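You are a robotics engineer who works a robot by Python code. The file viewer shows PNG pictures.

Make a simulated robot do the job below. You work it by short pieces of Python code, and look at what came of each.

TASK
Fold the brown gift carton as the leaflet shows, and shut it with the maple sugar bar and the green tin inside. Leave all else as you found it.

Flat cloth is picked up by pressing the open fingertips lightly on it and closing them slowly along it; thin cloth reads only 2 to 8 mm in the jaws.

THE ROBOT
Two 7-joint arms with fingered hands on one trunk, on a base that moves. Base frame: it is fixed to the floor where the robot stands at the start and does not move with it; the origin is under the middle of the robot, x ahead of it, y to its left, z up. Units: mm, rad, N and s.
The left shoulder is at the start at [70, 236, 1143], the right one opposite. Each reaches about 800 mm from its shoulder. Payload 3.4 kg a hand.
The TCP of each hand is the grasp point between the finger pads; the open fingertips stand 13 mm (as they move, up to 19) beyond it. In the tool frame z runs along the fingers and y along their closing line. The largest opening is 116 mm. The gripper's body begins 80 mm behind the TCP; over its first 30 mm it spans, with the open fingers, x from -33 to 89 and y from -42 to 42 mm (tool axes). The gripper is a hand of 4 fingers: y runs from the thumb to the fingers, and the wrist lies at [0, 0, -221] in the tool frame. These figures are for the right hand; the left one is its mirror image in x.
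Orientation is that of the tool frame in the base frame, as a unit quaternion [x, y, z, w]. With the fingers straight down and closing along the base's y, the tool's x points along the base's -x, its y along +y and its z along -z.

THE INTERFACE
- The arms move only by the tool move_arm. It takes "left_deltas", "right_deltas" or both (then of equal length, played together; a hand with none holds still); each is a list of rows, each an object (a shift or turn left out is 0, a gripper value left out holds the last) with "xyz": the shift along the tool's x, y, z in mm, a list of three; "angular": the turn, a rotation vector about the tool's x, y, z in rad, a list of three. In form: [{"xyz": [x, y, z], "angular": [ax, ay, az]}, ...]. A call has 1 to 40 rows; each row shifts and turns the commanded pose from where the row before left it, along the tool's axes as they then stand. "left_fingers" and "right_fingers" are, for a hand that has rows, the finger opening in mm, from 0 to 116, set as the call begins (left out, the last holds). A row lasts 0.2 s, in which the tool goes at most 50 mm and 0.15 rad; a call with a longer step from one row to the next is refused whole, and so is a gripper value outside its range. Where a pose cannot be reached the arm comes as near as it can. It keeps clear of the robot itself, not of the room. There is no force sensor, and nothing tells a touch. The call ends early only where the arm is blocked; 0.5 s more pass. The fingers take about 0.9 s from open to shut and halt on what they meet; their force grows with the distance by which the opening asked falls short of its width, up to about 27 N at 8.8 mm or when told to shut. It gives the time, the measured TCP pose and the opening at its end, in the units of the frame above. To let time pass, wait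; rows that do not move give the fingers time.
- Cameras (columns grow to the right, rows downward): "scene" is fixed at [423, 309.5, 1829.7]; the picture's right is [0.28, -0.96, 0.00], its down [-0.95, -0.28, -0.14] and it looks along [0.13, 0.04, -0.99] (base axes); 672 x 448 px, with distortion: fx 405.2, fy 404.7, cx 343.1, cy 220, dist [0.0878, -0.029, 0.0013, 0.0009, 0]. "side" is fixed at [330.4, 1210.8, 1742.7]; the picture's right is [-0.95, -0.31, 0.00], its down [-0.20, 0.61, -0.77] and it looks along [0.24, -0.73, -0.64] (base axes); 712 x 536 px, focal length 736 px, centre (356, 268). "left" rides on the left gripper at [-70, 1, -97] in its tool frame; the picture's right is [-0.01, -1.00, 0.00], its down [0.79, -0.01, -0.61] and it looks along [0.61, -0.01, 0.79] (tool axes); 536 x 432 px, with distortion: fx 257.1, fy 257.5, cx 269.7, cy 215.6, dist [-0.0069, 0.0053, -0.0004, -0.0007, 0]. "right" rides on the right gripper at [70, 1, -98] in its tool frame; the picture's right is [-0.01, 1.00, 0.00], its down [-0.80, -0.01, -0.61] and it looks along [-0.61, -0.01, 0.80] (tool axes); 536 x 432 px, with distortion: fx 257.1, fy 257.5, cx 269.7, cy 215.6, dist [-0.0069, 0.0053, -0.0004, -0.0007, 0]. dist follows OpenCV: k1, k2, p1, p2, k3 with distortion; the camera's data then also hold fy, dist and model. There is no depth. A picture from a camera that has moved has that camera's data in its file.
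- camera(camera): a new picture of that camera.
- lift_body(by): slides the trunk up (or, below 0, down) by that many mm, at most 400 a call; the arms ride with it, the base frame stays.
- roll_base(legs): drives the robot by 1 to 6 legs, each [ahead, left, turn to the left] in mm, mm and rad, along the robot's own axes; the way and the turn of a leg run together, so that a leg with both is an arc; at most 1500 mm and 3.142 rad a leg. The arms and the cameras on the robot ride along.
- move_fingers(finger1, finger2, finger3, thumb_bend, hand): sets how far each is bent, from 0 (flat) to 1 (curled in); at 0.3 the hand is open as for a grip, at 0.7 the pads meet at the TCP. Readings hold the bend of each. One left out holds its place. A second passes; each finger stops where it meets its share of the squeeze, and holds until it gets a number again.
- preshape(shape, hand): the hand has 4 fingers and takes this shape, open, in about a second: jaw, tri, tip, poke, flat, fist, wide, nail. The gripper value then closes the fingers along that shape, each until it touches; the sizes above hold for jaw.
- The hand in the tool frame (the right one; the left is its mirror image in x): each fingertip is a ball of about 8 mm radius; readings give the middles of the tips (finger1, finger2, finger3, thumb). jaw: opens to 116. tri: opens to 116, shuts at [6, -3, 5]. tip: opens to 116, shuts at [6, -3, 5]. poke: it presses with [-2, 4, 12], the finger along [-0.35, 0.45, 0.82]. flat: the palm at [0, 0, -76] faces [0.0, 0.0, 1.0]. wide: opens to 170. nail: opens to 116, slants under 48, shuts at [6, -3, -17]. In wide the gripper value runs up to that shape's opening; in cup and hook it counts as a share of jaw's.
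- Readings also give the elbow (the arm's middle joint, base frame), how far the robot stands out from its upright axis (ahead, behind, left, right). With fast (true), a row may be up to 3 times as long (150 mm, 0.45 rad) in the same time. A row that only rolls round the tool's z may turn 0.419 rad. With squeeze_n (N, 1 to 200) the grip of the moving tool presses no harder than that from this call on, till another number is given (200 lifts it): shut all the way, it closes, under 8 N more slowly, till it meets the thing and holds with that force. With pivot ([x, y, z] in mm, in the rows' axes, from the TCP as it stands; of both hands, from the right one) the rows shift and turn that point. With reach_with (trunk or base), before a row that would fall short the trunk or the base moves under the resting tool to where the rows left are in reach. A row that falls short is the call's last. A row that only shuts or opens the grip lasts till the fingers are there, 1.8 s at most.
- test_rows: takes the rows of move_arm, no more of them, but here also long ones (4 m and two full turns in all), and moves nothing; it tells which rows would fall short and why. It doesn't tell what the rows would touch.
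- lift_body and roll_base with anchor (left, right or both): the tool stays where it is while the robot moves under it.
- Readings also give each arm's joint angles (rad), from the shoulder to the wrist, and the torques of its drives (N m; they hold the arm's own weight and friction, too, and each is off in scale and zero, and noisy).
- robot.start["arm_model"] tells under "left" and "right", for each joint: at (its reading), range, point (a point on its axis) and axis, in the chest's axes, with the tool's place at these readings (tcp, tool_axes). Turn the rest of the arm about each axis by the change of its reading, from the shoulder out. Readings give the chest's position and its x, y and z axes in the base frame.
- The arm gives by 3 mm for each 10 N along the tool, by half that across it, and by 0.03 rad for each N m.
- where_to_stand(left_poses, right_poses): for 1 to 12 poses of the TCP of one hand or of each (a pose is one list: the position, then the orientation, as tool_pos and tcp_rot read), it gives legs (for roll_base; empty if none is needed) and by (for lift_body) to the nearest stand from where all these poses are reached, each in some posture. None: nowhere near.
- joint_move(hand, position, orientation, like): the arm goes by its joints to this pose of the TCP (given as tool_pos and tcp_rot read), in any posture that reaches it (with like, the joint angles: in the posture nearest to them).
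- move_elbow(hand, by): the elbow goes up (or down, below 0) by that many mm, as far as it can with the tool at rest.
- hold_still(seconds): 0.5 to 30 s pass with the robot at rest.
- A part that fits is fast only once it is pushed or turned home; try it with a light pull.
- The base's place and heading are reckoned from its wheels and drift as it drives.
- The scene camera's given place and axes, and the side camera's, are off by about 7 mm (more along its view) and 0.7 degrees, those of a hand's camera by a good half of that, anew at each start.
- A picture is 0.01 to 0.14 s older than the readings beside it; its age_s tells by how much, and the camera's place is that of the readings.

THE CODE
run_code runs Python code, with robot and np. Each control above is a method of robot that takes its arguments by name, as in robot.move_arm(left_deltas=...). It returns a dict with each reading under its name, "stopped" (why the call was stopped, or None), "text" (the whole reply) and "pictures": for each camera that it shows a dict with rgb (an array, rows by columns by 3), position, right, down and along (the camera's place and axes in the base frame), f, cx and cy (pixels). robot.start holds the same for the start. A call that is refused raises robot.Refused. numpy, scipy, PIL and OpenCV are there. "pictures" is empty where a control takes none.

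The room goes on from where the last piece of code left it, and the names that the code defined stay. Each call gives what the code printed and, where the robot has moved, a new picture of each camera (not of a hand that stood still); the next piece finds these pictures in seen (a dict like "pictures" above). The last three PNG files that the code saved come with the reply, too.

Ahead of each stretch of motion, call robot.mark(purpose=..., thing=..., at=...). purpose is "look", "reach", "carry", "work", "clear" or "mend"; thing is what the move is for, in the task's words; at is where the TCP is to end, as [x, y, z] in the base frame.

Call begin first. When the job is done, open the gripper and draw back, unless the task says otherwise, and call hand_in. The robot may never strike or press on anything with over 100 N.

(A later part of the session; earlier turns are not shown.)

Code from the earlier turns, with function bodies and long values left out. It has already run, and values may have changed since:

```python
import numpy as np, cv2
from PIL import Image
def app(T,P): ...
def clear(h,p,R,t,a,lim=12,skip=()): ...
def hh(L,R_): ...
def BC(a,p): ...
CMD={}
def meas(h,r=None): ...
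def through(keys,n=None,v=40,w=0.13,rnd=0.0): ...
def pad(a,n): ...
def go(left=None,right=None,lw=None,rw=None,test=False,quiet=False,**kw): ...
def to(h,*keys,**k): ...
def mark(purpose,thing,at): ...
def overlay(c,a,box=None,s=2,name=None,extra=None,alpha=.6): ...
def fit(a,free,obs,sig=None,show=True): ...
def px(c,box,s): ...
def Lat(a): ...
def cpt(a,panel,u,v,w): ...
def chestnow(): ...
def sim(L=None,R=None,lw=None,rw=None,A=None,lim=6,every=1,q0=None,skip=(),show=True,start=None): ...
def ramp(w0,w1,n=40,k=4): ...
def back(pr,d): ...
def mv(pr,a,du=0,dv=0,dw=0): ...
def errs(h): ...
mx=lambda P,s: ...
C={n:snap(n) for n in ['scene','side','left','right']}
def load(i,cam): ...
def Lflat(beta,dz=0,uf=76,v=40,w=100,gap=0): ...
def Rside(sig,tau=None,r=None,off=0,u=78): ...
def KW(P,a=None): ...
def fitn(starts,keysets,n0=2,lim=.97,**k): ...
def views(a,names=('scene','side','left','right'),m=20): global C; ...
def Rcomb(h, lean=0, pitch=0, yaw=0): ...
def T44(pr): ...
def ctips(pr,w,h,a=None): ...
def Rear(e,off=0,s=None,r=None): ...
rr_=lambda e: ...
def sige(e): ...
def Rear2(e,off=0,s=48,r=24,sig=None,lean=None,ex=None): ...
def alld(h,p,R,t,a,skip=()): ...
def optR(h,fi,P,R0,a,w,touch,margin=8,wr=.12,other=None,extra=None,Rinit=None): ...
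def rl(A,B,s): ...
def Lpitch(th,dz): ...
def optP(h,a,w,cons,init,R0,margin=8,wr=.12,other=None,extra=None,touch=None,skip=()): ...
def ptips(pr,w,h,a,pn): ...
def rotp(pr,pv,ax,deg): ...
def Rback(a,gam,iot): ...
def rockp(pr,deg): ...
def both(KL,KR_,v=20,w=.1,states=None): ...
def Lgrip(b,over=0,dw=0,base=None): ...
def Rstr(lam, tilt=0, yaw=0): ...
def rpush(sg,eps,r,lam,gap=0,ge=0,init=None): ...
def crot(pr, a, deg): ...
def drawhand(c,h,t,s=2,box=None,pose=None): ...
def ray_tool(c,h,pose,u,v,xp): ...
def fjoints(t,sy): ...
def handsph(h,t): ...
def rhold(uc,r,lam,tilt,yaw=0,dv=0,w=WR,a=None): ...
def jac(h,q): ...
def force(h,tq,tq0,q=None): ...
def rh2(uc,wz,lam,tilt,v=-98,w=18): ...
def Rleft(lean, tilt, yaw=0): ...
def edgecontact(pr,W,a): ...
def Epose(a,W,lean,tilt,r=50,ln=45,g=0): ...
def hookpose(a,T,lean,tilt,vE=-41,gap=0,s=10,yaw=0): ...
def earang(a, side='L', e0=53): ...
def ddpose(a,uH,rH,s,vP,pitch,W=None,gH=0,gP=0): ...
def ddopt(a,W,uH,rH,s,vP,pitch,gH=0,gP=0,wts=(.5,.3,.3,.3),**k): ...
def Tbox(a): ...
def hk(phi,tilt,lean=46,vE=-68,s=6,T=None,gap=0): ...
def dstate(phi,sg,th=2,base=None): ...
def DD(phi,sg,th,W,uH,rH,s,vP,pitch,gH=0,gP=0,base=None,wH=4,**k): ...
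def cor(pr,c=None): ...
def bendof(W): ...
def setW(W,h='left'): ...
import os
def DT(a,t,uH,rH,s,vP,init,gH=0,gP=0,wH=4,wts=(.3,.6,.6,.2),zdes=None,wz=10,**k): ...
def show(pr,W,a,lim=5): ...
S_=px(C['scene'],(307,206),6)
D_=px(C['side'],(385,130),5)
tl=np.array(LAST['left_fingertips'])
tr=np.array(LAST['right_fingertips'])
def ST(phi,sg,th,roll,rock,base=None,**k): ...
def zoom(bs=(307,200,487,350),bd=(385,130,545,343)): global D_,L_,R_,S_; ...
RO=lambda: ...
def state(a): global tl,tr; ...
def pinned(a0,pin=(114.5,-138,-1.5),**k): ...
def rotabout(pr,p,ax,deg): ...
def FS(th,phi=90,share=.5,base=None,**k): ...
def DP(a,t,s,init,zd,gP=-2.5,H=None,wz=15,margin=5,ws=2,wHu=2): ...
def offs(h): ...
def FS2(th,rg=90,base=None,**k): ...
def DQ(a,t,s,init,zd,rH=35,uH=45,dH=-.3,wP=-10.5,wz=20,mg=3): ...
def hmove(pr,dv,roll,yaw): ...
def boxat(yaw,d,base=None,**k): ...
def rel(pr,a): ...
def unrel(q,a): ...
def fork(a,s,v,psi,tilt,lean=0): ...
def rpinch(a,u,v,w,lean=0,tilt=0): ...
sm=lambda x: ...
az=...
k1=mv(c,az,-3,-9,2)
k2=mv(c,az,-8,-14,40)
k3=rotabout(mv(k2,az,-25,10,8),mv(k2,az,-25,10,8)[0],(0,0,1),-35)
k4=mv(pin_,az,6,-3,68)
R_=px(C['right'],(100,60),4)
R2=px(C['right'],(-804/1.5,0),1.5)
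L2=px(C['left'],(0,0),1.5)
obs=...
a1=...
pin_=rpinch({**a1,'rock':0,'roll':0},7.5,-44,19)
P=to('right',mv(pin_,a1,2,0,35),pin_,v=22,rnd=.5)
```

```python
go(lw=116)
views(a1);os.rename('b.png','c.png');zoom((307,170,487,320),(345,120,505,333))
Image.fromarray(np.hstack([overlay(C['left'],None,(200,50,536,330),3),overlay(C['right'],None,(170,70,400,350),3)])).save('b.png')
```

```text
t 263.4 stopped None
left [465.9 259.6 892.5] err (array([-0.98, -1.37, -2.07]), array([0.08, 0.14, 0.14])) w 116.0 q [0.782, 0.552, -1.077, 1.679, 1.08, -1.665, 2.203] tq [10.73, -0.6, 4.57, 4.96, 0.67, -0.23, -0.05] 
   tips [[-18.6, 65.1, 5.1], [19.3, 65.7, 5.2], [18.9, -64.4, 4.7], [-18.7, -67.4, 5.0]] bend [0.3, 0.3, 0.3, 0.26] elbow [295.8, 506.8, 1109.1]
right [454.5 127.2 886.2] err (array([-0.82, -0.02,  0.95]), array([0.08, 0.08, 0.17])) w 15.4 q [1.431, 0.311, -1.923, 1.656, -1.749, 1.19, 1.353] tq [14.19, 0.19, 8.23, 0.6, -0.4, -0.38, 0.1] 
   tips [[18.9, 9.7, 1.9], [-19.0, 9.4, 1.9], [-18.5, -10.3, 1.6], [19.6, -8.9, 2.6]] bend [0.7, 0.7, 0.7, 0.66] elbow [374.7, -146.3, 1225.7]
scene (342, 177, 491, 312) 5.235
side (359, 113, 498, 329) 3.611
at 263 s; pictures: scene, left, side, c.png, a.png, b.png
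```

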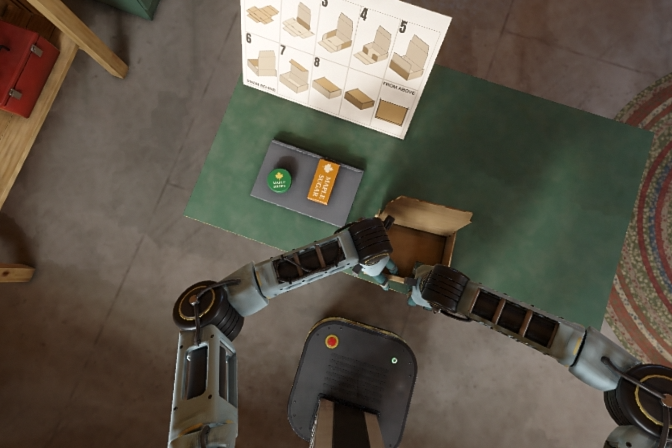

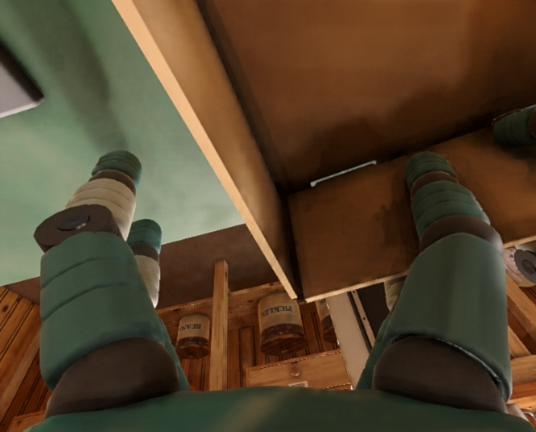

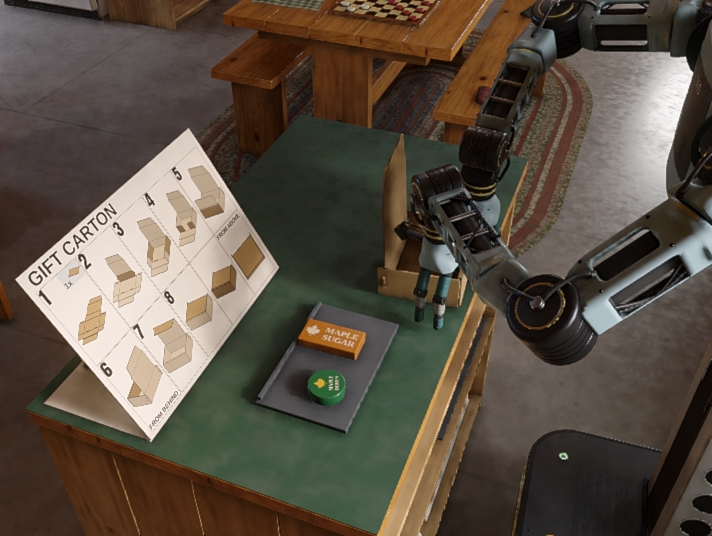

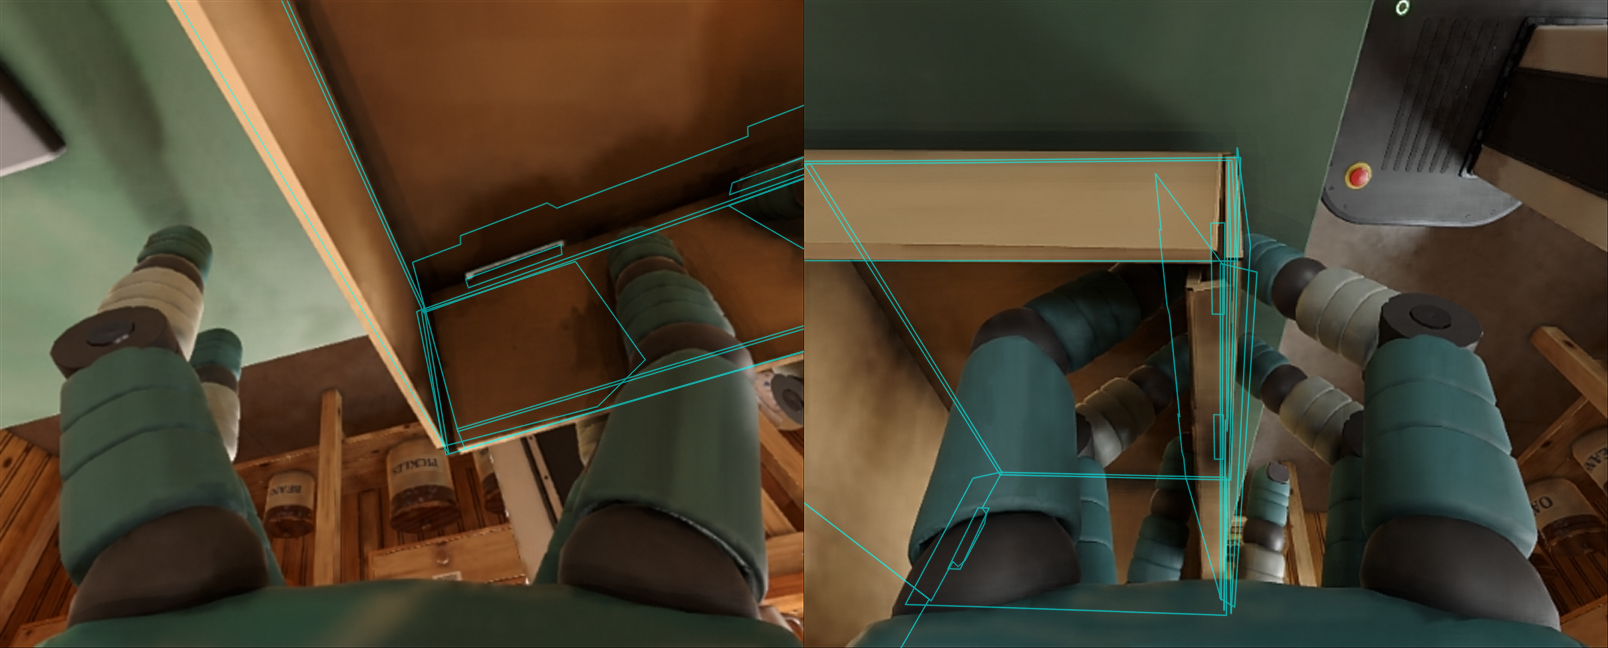

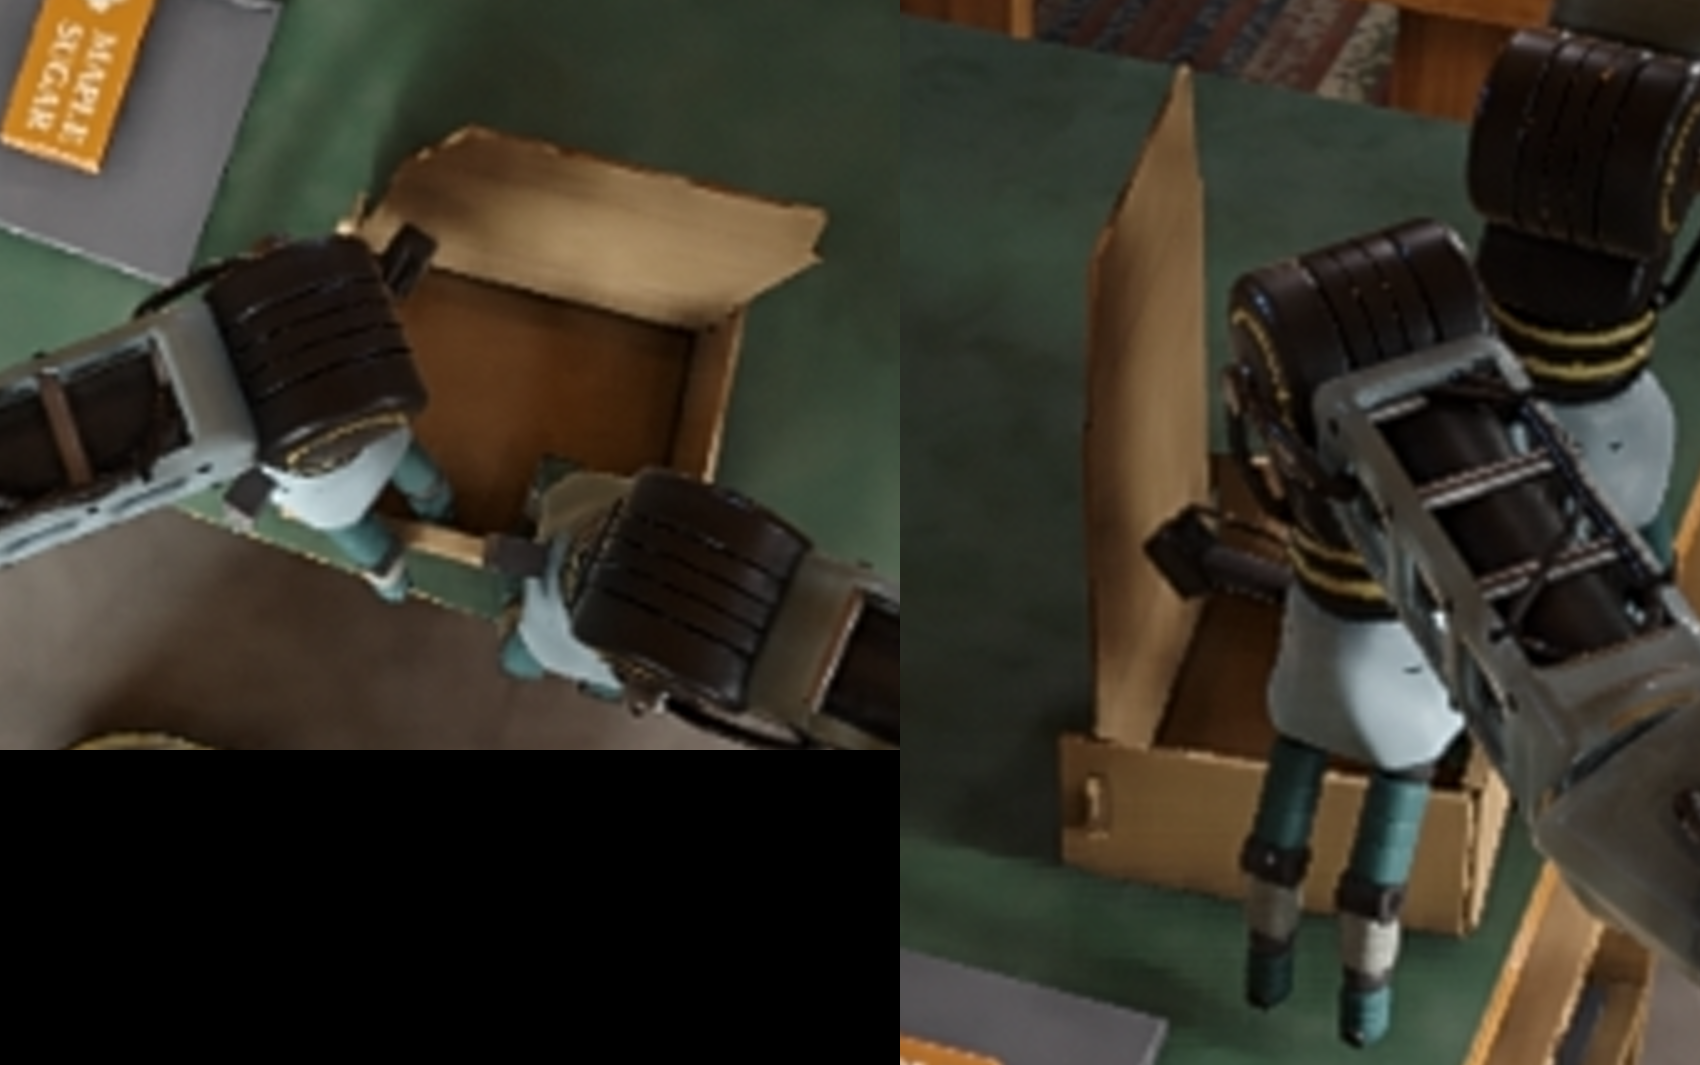

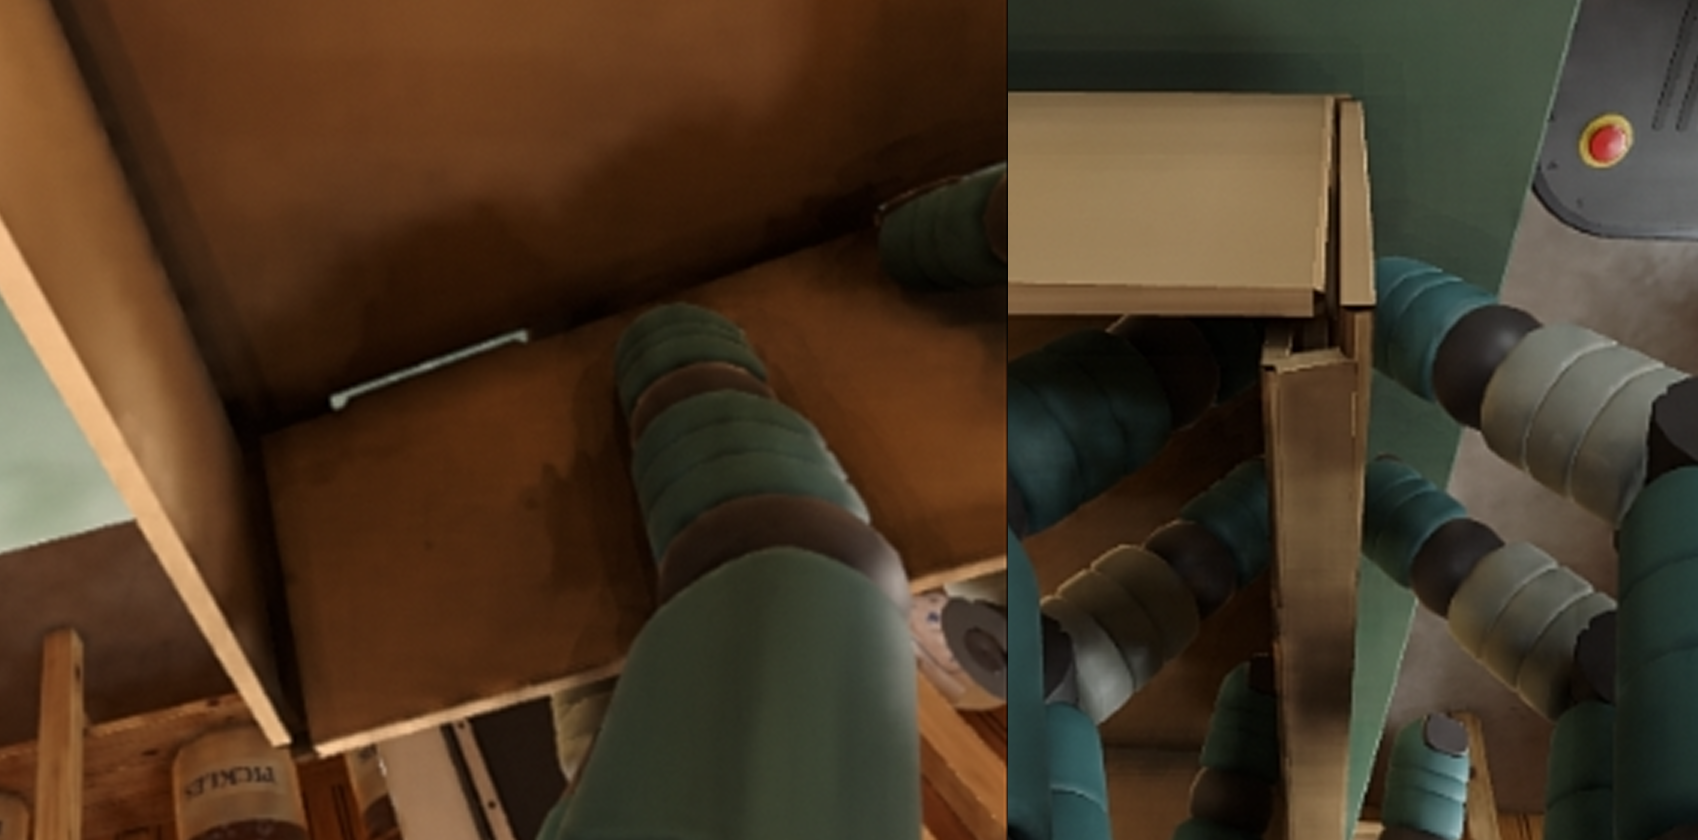

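```python
L_=px(C['left'],(200,50),3);R_=px(C['right'],(170-1008/3,70),3)
obs=[S_('tuckL',472,127),S_('tuckR',827,211),S_('sLb',360,193),S_('BR',694,331),
D_('sLb',1061,736),D_('lidL',1084,428),D_('tuckL',1091,258),D_('tuckR',1186,66),D_(('sL',145,90,-3),1062,860),D_(('front',-2,88.5,-3),1468,936),
L_(('inner',-133,82,-3),262,436),L_(('base',7,66,0),332,397),L_(('base',7,29.5,0),524,331),L_(('sL',.5,150,-3),276,745),L_(('inner',-72,82,-3),315,748),
R_(('sR',.5,-150,-3),1314,290),R_(('front',-65,-88.5,-3),1375,305),R_(('front',-2,-88.5,-3),1362,101),R_(('ridge',-65,-83,-3),1353,360),R_(('ridge',-72,-83,-3),1278,372)]
a2=fit({**a1,'ridge':73,'inner':107},['x','y','z','yaw','roll','rock','sL','sR','front','ridge','inner','back','lid'],obs,sig={'z':1,'ridge':15,'inner':15,'back':1,'lid':3,'sL':2,'sR':2,'front':2})
state(a2)
print('tab',cpt(a2,'inner',-136.5,47,0).round(1),cpt(a2,'inner',-136.5,47,-3).round(1))
print(BC(a2,app(T44(meas('right')),tr)).round(1),BC(a2,app(T44(meas('left')),tl)).round(1))
```

```text
{'x': '448.7+-0.7', 'y': '171.8+-1.1', 'z': '861.3+-0.8', 'yaw': '1.9+-0.3', 'roll': '0.4+-0.3', 'rock': '-2.3+-0.3', 'sL': '88.5+-0.6', 'sR': '88.8+-0.2', 'front': '89.5+-0.2', 'ridge': '71.9+-3.1', 'inner': '107.8+-2.8', 'back': '88.0+-1.0', 'lid': '-0.5+-1.4'} cam shifts [-0.   0.4 -0.1 -0.  -0.4  0.5 -0.8 -1.1 -0.8  1.3  2.  -4.4]
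[('tuckL', [-0.1, 0.1]), ('tuckR', [0.2, 0.8]), ('sLb', [1.1, -0.5]), ('BR', [0.4, -0.1]), ('sLb', [-0.1, -1.1]), ('lidL', [-1.1, 1.0]), ('tuckL', [0.0, 0.8]), ('tuckR', [-0.2, -0.2]), (('sL', 145, 90, -3), [0.1, 0.7]), (('front', -2, 88.5, -3), [2.0, 0.7]), (('inner', -133, 82, -3), [-3.7, 0.2]), (('base', 7, 66, 0), [-0.8, 0.3]), (('base', 7, 29.5, 0), [0.1, -0.5]), (('sL', 0.5, 150, -3), [-0.0, 3.2]), (('inner', -72, 82, -3), [2.5, -6.8]), (('sR', 0.5, -150, -3), [0.1, 0.0]), (('front', -65, -88.5, -3), [-0.4, -3.5]), (('front', -2, -88.5, -3), [-0.2, -0.3]), (('ridge', -65, -83, -3), [0.9, 0.4]), (('ridge', -72, -83, -3), [-0.1, 0.5])]
L on sL [[57.8, 100.9, -56.0], [22.6, 103.7, -69.6]] L on inner [[-106.8, 33.4, 24.7], [-109.9, 17.5, -9.4]]
R on sR [[-6.0, -104.0, 21.6], [-6.3, -103.0, 59.5], [13.4, -104.1, 59.4], [12.7, -104.0, 21.3]]
['eL:f3m 4.0(out)', 'front:f3m 1.1(out)', 'ridge:f3m 1.1(out)', 'inner:f4t -0.6(out)', 'TABLE:f1t 9.1'] ['base:f4t 9.5(in)', 'front:f1t -5.2(out)', 'inner:f4t -1.1(out)', 'eR:f1t -2.5(out)']
corner heights [('BR', 858.3), ('BRs', 863.7), ('BL', 859.4), ('FR', 863.5), ('FL', 864.6)]
tab [ 4.  47.  -0.3] [ 7.  47.  -0.2]
[[ -6.  -63.7  17.4]
 [ -6.3 -25.8  17.2]
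 [ 13.4 -26.   18.3]
 [ 12.7 -64.1  17.5]] [[ 57.8 141.4  12.4]
 [ 22.6 155.1  14.9]
 [-21.1  33.4  29.1]
 [ 13.   17.5  26.5]]
at 263 s; pictures: none, as the robot has not moved
```

```python
Lup=back(CMD['left'],55)
PLs=pad(to('left',Lup,v=16),8)
d1=(CMD['right'][0]+[-.8,0,-5.5],CMD['right'][1]);d2=(d1[0]+[0,0,-8],d1[1])
PRs=[CMD['right']]+through([CMD['right'],d1,d2],n=7)
sim(L=PLs,R=PRs,lw=116,rw=tr,A=a2,lim=4,skip=('base',),start={'left':meas('left'),'right':CMD['right']})
mark('work','inner panel tabs of the carton',PRs[-1][0])
go(left=PLs,right=PRs)
a3={**a2,'rock':0,'roll':0,'ridge':90,'inner':90}
views(a3);zoom((307,170,487,320),(345,120,505,333))
Image.fromarray(np.hstack([overlay(C['left'],None,(200,50,536,330),3),overlay(C['right'],None,(170,70,400,350),3)])).save('b.png')
```

```text
0 L q[0.8 0.6 -1.1 1.7 1.1 -1.7 2.2] ['front:f3m 1.6(out)', 'ridge:f3m 1.6(out)', 'inner:f4t 1.8(out)'] R q[1.4 0.3 -1.9 1.6 -1.7 1.2 1.3] ['front:f1t -6.0(out)', 'inner:f4t -0.3(out)', 'eR:f1t -3.4(out)'] HH(30.9, 'f4t', 'f3m')
 1 L q[0.8 0.6 -1.1 1.7 1.1 -1.7 2.2] ['front:f3m 3.9(out)', 'ridge:f3m 3.9(out)', 'inner:f4t 3.3(out)'] R q[1.4 0.3 -1.9 1.6 -1.7 1.2 1.3] ['front:f1t -5.9(out)', 'inner:f4t -0.4(out)', 'eR:f1t -3.2(out)'] HH(32.9, 'f4t', 'f3m')
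 2 L q[0.8 0.6 -1.0 1.7 1.1 -1.7 2.2] [] R q[1.4 0.3 -1.9 1.6 -1.7 1.2 1.3] ['front:f1t -5.6(out)', 'inner:f4t -0.7(out)', 'eR:f1t -3.0(out)'] HH(33.2, 'f4t', 'f3p')
 3 L q[0.9 0.6 -1.0 1.7 1.2 -1.8 2.2] [] R q[1.4 0.3 -1.9 1.6 -1.8 1.2 1.3] ['front:f1t -5.4(out)', 'inner:f4t -1.0(out)', 'eR:f1t -2.8(out)'] HH(30.3, 'f4m', 'bbox')
 4 L q[0.9 0.6 -1.0 1.7 1.2 -1.8 2.2] [] R q[1.4 0.3 -1.9 1.6 -1.8 1.2 1.3] ['front:f1t -5.4(out)', 'inner:f4t -0.9(out)', 'eR:f1t -2.9(out)'] HH(27.2, 'f4m', 'bbox')
 5 L q[0.9 0.6 -1.0 1.7 1.2 -1.8 2.2] [] R q[1.4 0.3 -1.9 1.6 -1.8 1.2 1.3] ['front:f1t -5.5(out)', 'inner:f4t -0.9(out)', 'eR:f1t -3.0(out)', 'TABLE:f4t 3.4'] HH(26.2, 'f4m', 'bbox')
 6 L q[0.9 0.6 -1.0 1.7 1.2 -1.8 2.2] [] R q[1.4 0.3 -1.9 1.6 -1.8 1.2 1.3] ['front:f1t -5.6(out)', 'inner:f4t -0.8(out)', 'eR:f1t -3.0(out)', 'TABLE:f4t 1.1'] HH(25.2, 'f4m', 'bbox')
 7 L q[0.9 0.6 -1.0 1.7 1.2 -1.8 2.2] [] R q[1.4 0.3 -1.9 1.6 -1.8 1.2 1.3] ['front:f1t -5.6(out)', 'inner:f4t -0.8(out)', 'eR:f1t -3.1(out)', 'TABLE:f4t 0.1'] HH(24.8, 'f4m', 'bbox')
t 265.9 stopped None
left [475.1 264.6 946.2] err (array([ 0.71, -0.43, -2.7 ]), array([-0.04,  0.15,  0.03])) w 115.0 q [0.853, 0.559, -1.011, 1.723, 1.154, -1.78, 2.218] tq [12.02, 0.9, 5.51, 3.75, 0.19, -0.09, 0.01] 
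   tips [[-18.6, 65.1, 5.1], [19.3, 65.7, 5.2], [18.9, -64.4, 4.7], [-19.1, -66.0, 5.3]] bend [0.3, 0.3, 0.3, 0.31] elbow [305.6, 511.6, 1129.2]
right [454.8 127.3 880.8] err (array([0.28, 0.08, 9.05]), array([ 0.25, -0.24, -0.08])) w 15.4 q [1.417, 0.304, -1.927, 1.632, -1.759, 1.18, 1.344] tq [6.7, -0.39, 0.69, 0.3, -0.24, -0.95, 0.04] 
   tips [[18.9, 9.7, 1.9], [-19.0, 9.4, 1.9], [-18.5, -10.3, 1.6], [19.1, -8.6, 0.3]] bend [0.7, 0.7, 0.7, 0.66] elbow [375.9, -142.9, 1223.3]
scene (342, 180, 490, 312) 5.27
side (357, 114, 498, 330) 3.611
at 266 s; pictures: scene, right, left, side, a.png, b.png
```

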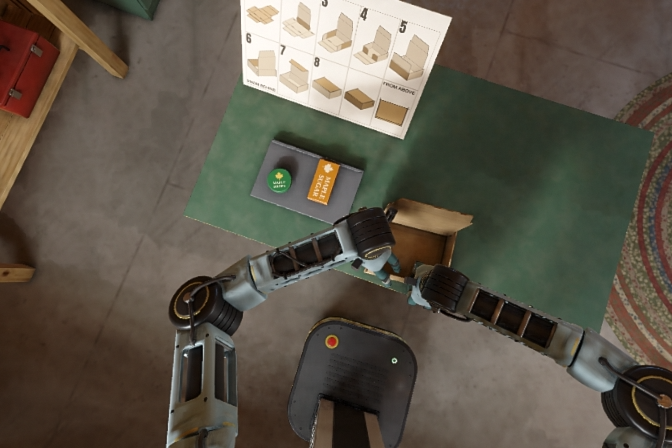

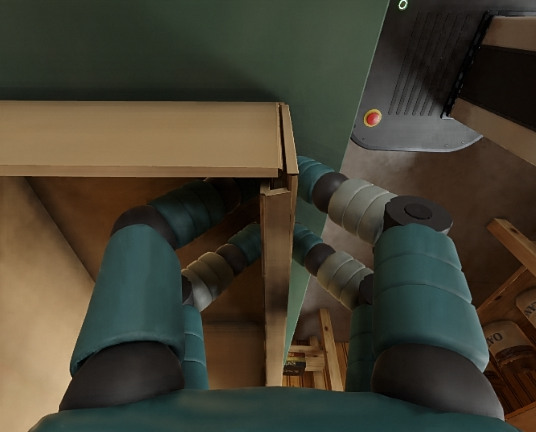

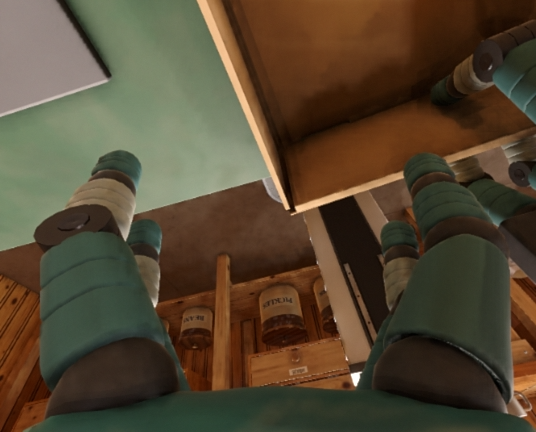

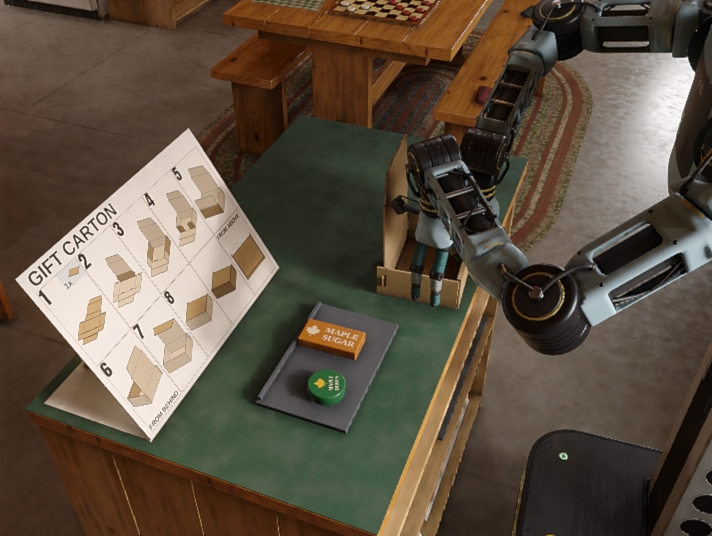

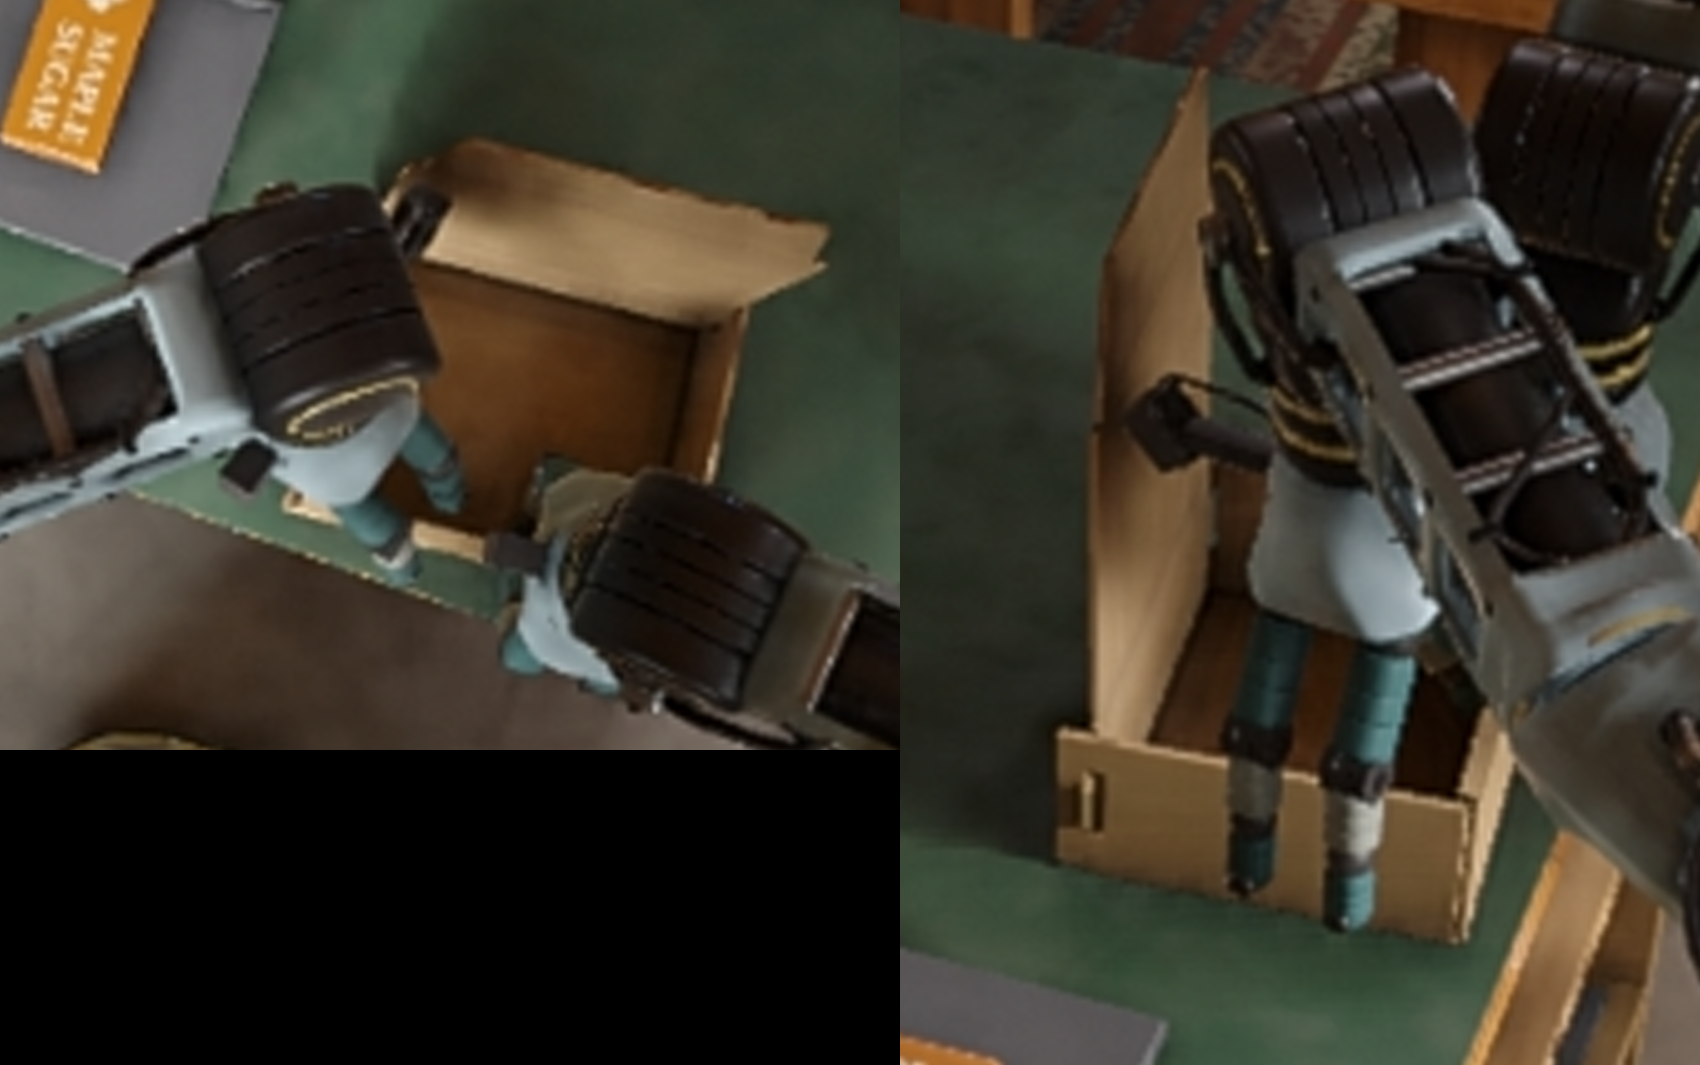

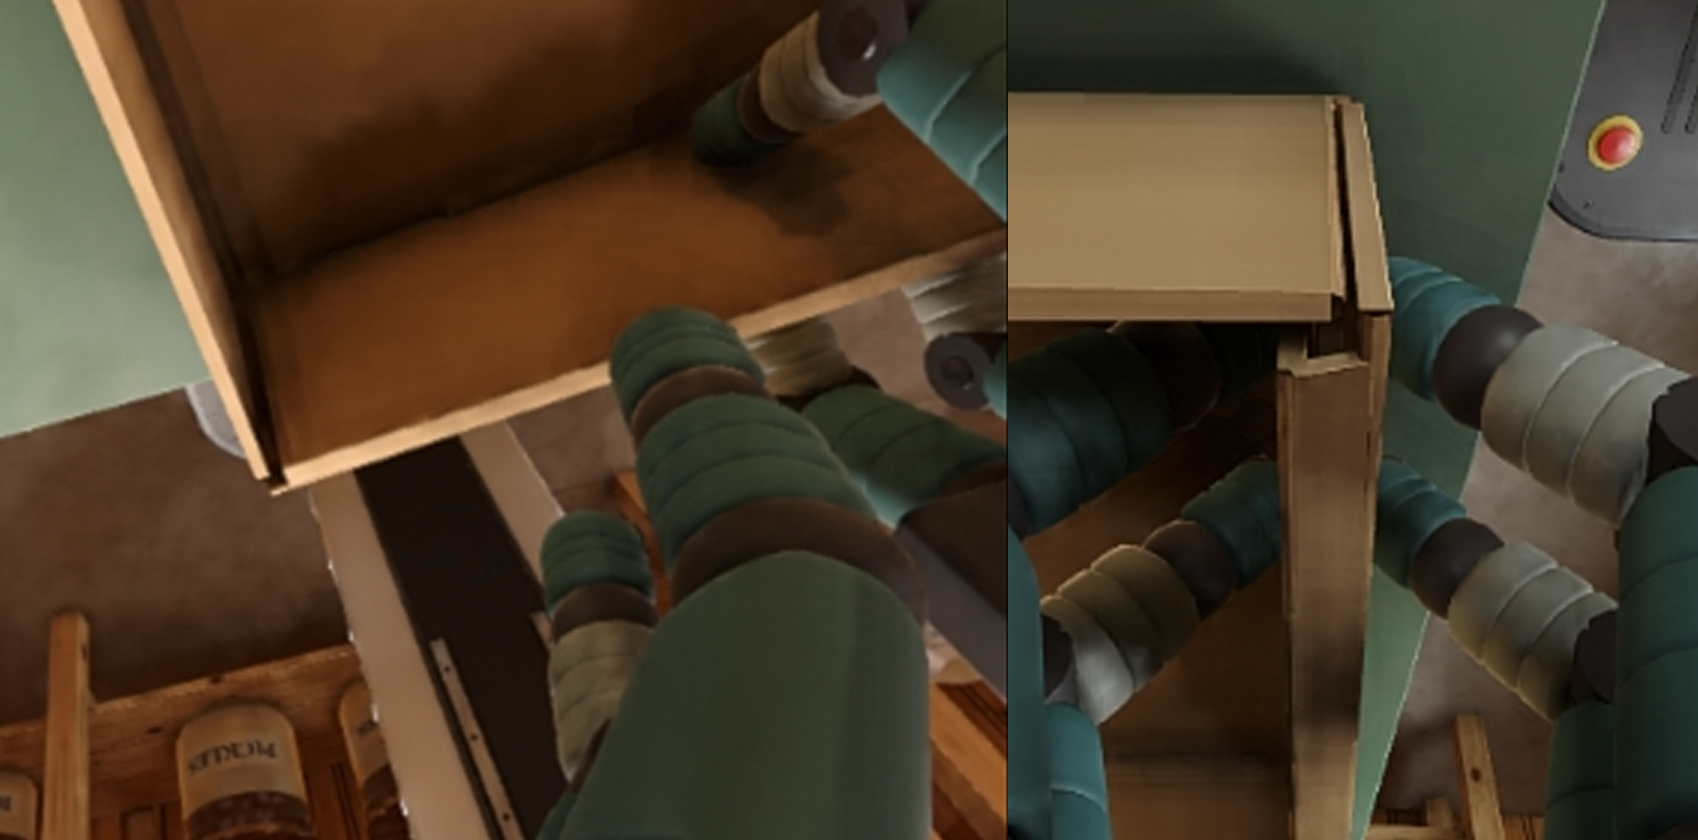

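```python
L_=px(C['left'],(200,50),3);R_=px(C['right'],(170-1008/3,70),3)
obs=[S_('tuckL',474,138),S_('tuckR',830,226),S_('BR',697,330),S_(('front',-65,88.5,-2),282,512),
D_('sLb',1058,731),D_('lidL',1092,429),D_('tuckL',1106,259),D_('tuckR',1203,69),D_(('sL',145,90,-3),1057,859),D_(('front',-2,88.5,-3),1464,942),
L_(('inner',-133,82,-3),254,296),L_(('inner',-133,30,-3),449,213),L_(('sL',.5,150,-3),258,478),L_(('front',-65,88.5,-3),271,493),
R_(('sR',.5,-150,-3),1332,294),R_(('front',-2,-88.5,-3),1363,103),R_(('ridge',-65,-83,-3),1367,366),R_(('ridge',-72,-83,-3),1294,376)]
a3=fit({**a3,'ridge':76,'inner':104},['x','y','z','yaw','roll','rock','sL','sR','front','ridge','inner','back','lid'],obs,sig={'z':1,'ridge':15,'inner':15,'back':1,'lid':3,'sL':2,'sR':2,'front':2,'rock':.5,'roll':.5})
state(a3)
print('tab',cpt(a3,'inner',-136.5,47,0).round(1),cpt(a3,'inner',-136.5,47,-3).round(1),'ridge top',cpt(a3,'ridge',-65,0,-3).round(1),cpt(a3,'ridge',-72,0,-3).round(1))
print(BC(a3,app(T44(meas('right')),tr)).round(1),BC(a3,app(T44(meas('left')),tl)).round(1))
Image.fromarray(np.hstack([overlay(C['left'],a3,(200,50,536,330),3),overlay(C['right'],a3,(170,70,400,350),3)])).save('b.png')
```

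```text
{'x': '451.1+-0.7', 'y': '171.9+-1.0', 'z': '860.4+-1.0', 'yaw': '1.6+-0.3', 'roll': '0.7+-0.2', 'rock': '-0.5+-0.4', 'sL': '88.2+-0.4', 'sR': '88.9+-0.2', 'front': '89.5+-0.3', 'ridge': '75.7+-3.4', 'inner': '105.7+-3.0', 'back': '88.2+-0.9', 'lid': '-0.9+-1.3'} cam shifts [-0.   0.4 -0.  -0.1 -0.3  0.2  1.9 -1.7 -1.2 -0.2  0.7 -3.3]
[('tuckL', [0.1, 0.4]), ('tuckR', [0.2, 0.8]), ('BR', [0.2, -0.6]), (('front', -65, 88.5, -2), [0.9, -0.7]), ('sLb', [0.2, -0.5]), ('lidL', [-0.8, 0.4]), ('tuckL', [-0.0, 0.4]), ('tuckR', [-0.5, -0.6]), (('sL', 145, 90, -3), [-0.3, 0.3]), (('front', -2, 88.5, -3), [1.0, 1.2]), (('inner', -133, 82, -3), [-3.9, -0.5]), (('inner', -133, 30, -3), [0.2, 1.0]), (('sL', 0.5, 150, -3), [0.1, 0.7]), (('front', -65, 88.5, -3), [0.2, -0.4]), (('sR', 0.5, -150, -3), [0.1, 0.0]), (('front', -2, -88.5, -3), [-0.8, -0.2]), (('ridge', -65, -83, -3), [1.6, 0.0]), (('ridge', -72, -83, -3), [-0.6, 0.1])]
L on sL [[64.1, 156.8, -60.0], [28.9, 160.8, -73.5]] L on inner [[-48.1, 38.9, 17.4], [-51.7, 24.3, -17.5]]
R on sR [[-7.0, -103.5, 21.9], [-7.4, -102.5, 59.7], [12.3, -103.0, 59.6], [11.3, -105.4, 22.1]]
[] ['base:f3t 9.2(in)', 'front:f1t -4.1(out)', 'inner:f4t -1.3(out)', 'eR:f1t -1.5(out)', 'TABLE:f1t 9.7']
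corner heights [('BR', 857.4), ('BRs', 863.3), ('BL', 859.5), ('FR', 858.5), ('FL', 860.5)]
tab [ 2.2 47.  -0.7] [ 5.2 47.  -0.7] ridge top [-3.   0.  63.9] [ 3.8  0.  65.7]
[[ -7.  -63.5  17. ]
 [ -7.4 -25.6  16.7]
 [ 12.3 -25.7  17.2]
 [ 11.3 -63.3  18.8]] [[ 64.1 147.1  68. ]
 [ 28.9 160.7  71.5]
 [-13.8  38.9  87.9]
 [ 21.1  24.3  83.8]]
at 266 s; pictures: b.png
```

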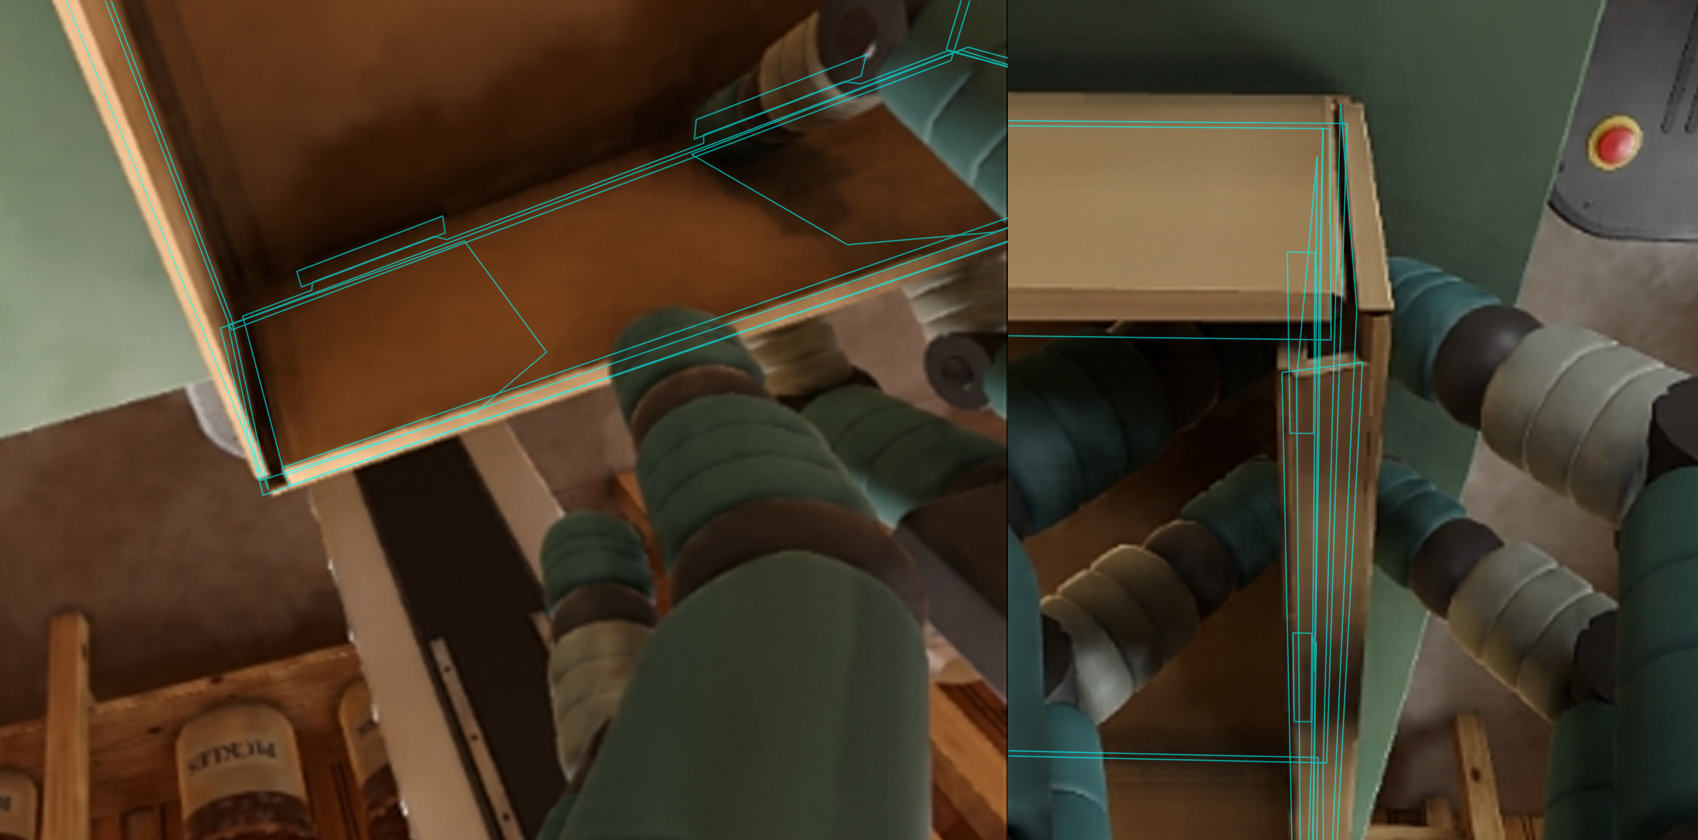

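```python
th_=BC(a3,app(T44(meas('left')),tl[3]))
l1=mv(CMD['left'],a3,3.8-th_[0],0,-3);l2=mv(l1,a3,0,0,-9.3);l3=mv(l2,a3,0,0,-4)
PLs=through([CMD['left'],l1,l2],v=9,rnd=.4)
PRs=to('right',mv(CMD['right'],a3,0,0,8),n=3)
sim(L=PLs,R=PRs,lw=116,rw=tr,A=a3,lim=4,skip=('base',))
mark('work','ridge of the carton front wall',l3[0])
go(left=PLs,right=PRs,quiet=True)
go(left=[CMD['left']]*2+to('left',l3,n=3),right=[CMD['right']],rw=34)
views(a3);zoom((307,170,487,320),(345,120,505,333))
Image.fromarray(np.hstack([overlay(C['left'],None,(200,50,536,330),3),overlay(C['right'],None,(170,70,400,350),3)])).save('b.png')
```

```text
0 L q[0.9 0.6 -1.0 1.7 1.2 -1.8 2.2] [] R q[1.4 0.3 -1.9 1.6 -1.8 1.2 1.3] ['front:f1t -3.9(out)', 'inner:f4t -1.4(out)', 'eR:f1t -1.3(out)', 'TABLE:f1t 3.3'] HH(23.7, 'f4m', 'bbox')
 1 L q[0.9 0.6 -1.0 1.8 1.2 -1.8 2.3] [] R q[1.4 0.3 -1.9 1.6 -1.8 1.2 1.3] ['front:f1t -3.9(out)', 'inner:f4t -1.4(out)', 'eR:f1t -1.3(out)'] HH(22.6, 'f4m', 'bbox')
 2 L q[0.9 0.6 -1.1 1.8 1.2 -1.7 2.3] [] R q[1.4 0.3 -1.9 1.6 -1.7 1.2 1.3] ['front:f1t -3.9(out)', 'inner:f4t -1.5(out)', 'eR:f1t -1.3(out)'] HH(24.4, 'f4p', 'bbox')
 3 L q[0.8 0.6 -1.1 1.8 1.2 -1.7 2.3] ['ridge:f4t 1.8(out)', 'inner:f4t 1.8(in)'] R q[1.4 0.3 -1.9 1.6 -1.7 1.2 1.3] ['front:f1t -3.9(out)', 'inner:f4t -1.5(out)', 'eR:f1t -1.3(out)'] HH(26.0, 'f4p', 'bbox')
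t 270.0 stopped None
left [454.4 265.  932.7] err (array([-2.59,  0.25, -0.04]), array([-0.04,  0.15,  0.03])) w 115.0 q [0.817, 0.6, -1.042, 1.801, 1.147, -1.745, 2.262] tq [10.78, 0.75, 4.99, 3.73, 0.1, -0.06, 0.01] 
   tips [[-18.6, 65.1, 5.1], [19.3, 65.7, 5.2], [18.9, -64.4, 4.7], [-19.1, -66.0, 5.3]] bend [0.3, 0.3, 0.3, 0.31] elbow [297.5, 520.0, 1120.0]
right [454.6 125.6 881.9] err (array([ 0.02, -1.53,  2.15]), array([ 0.24, -0.08,  0.  ])) w 33.1 q [1.421, 0.307, -1.927, 1.642, -1.758, 1.183, 1.351] tq [13.08, -0.73, 7.2, 1.21, -0.08, 0.05, 0.03] 
   tips [[19.1, 24.9, 4.6], [-18.8, 23.6, 4.9], [-18.5, -24.6, 4.0], [18.7, -25.2, 5.1]] bend [0.59, 0.59, 0.59, 0.59] elbow [375.7, -142.6, 1222.5]
scene (342, 178, 493, 311) 5.166
side (356, 113, 496, 329) 3.611
at 270 s; pictures: scene, right, left, side, a.png, b.png
```

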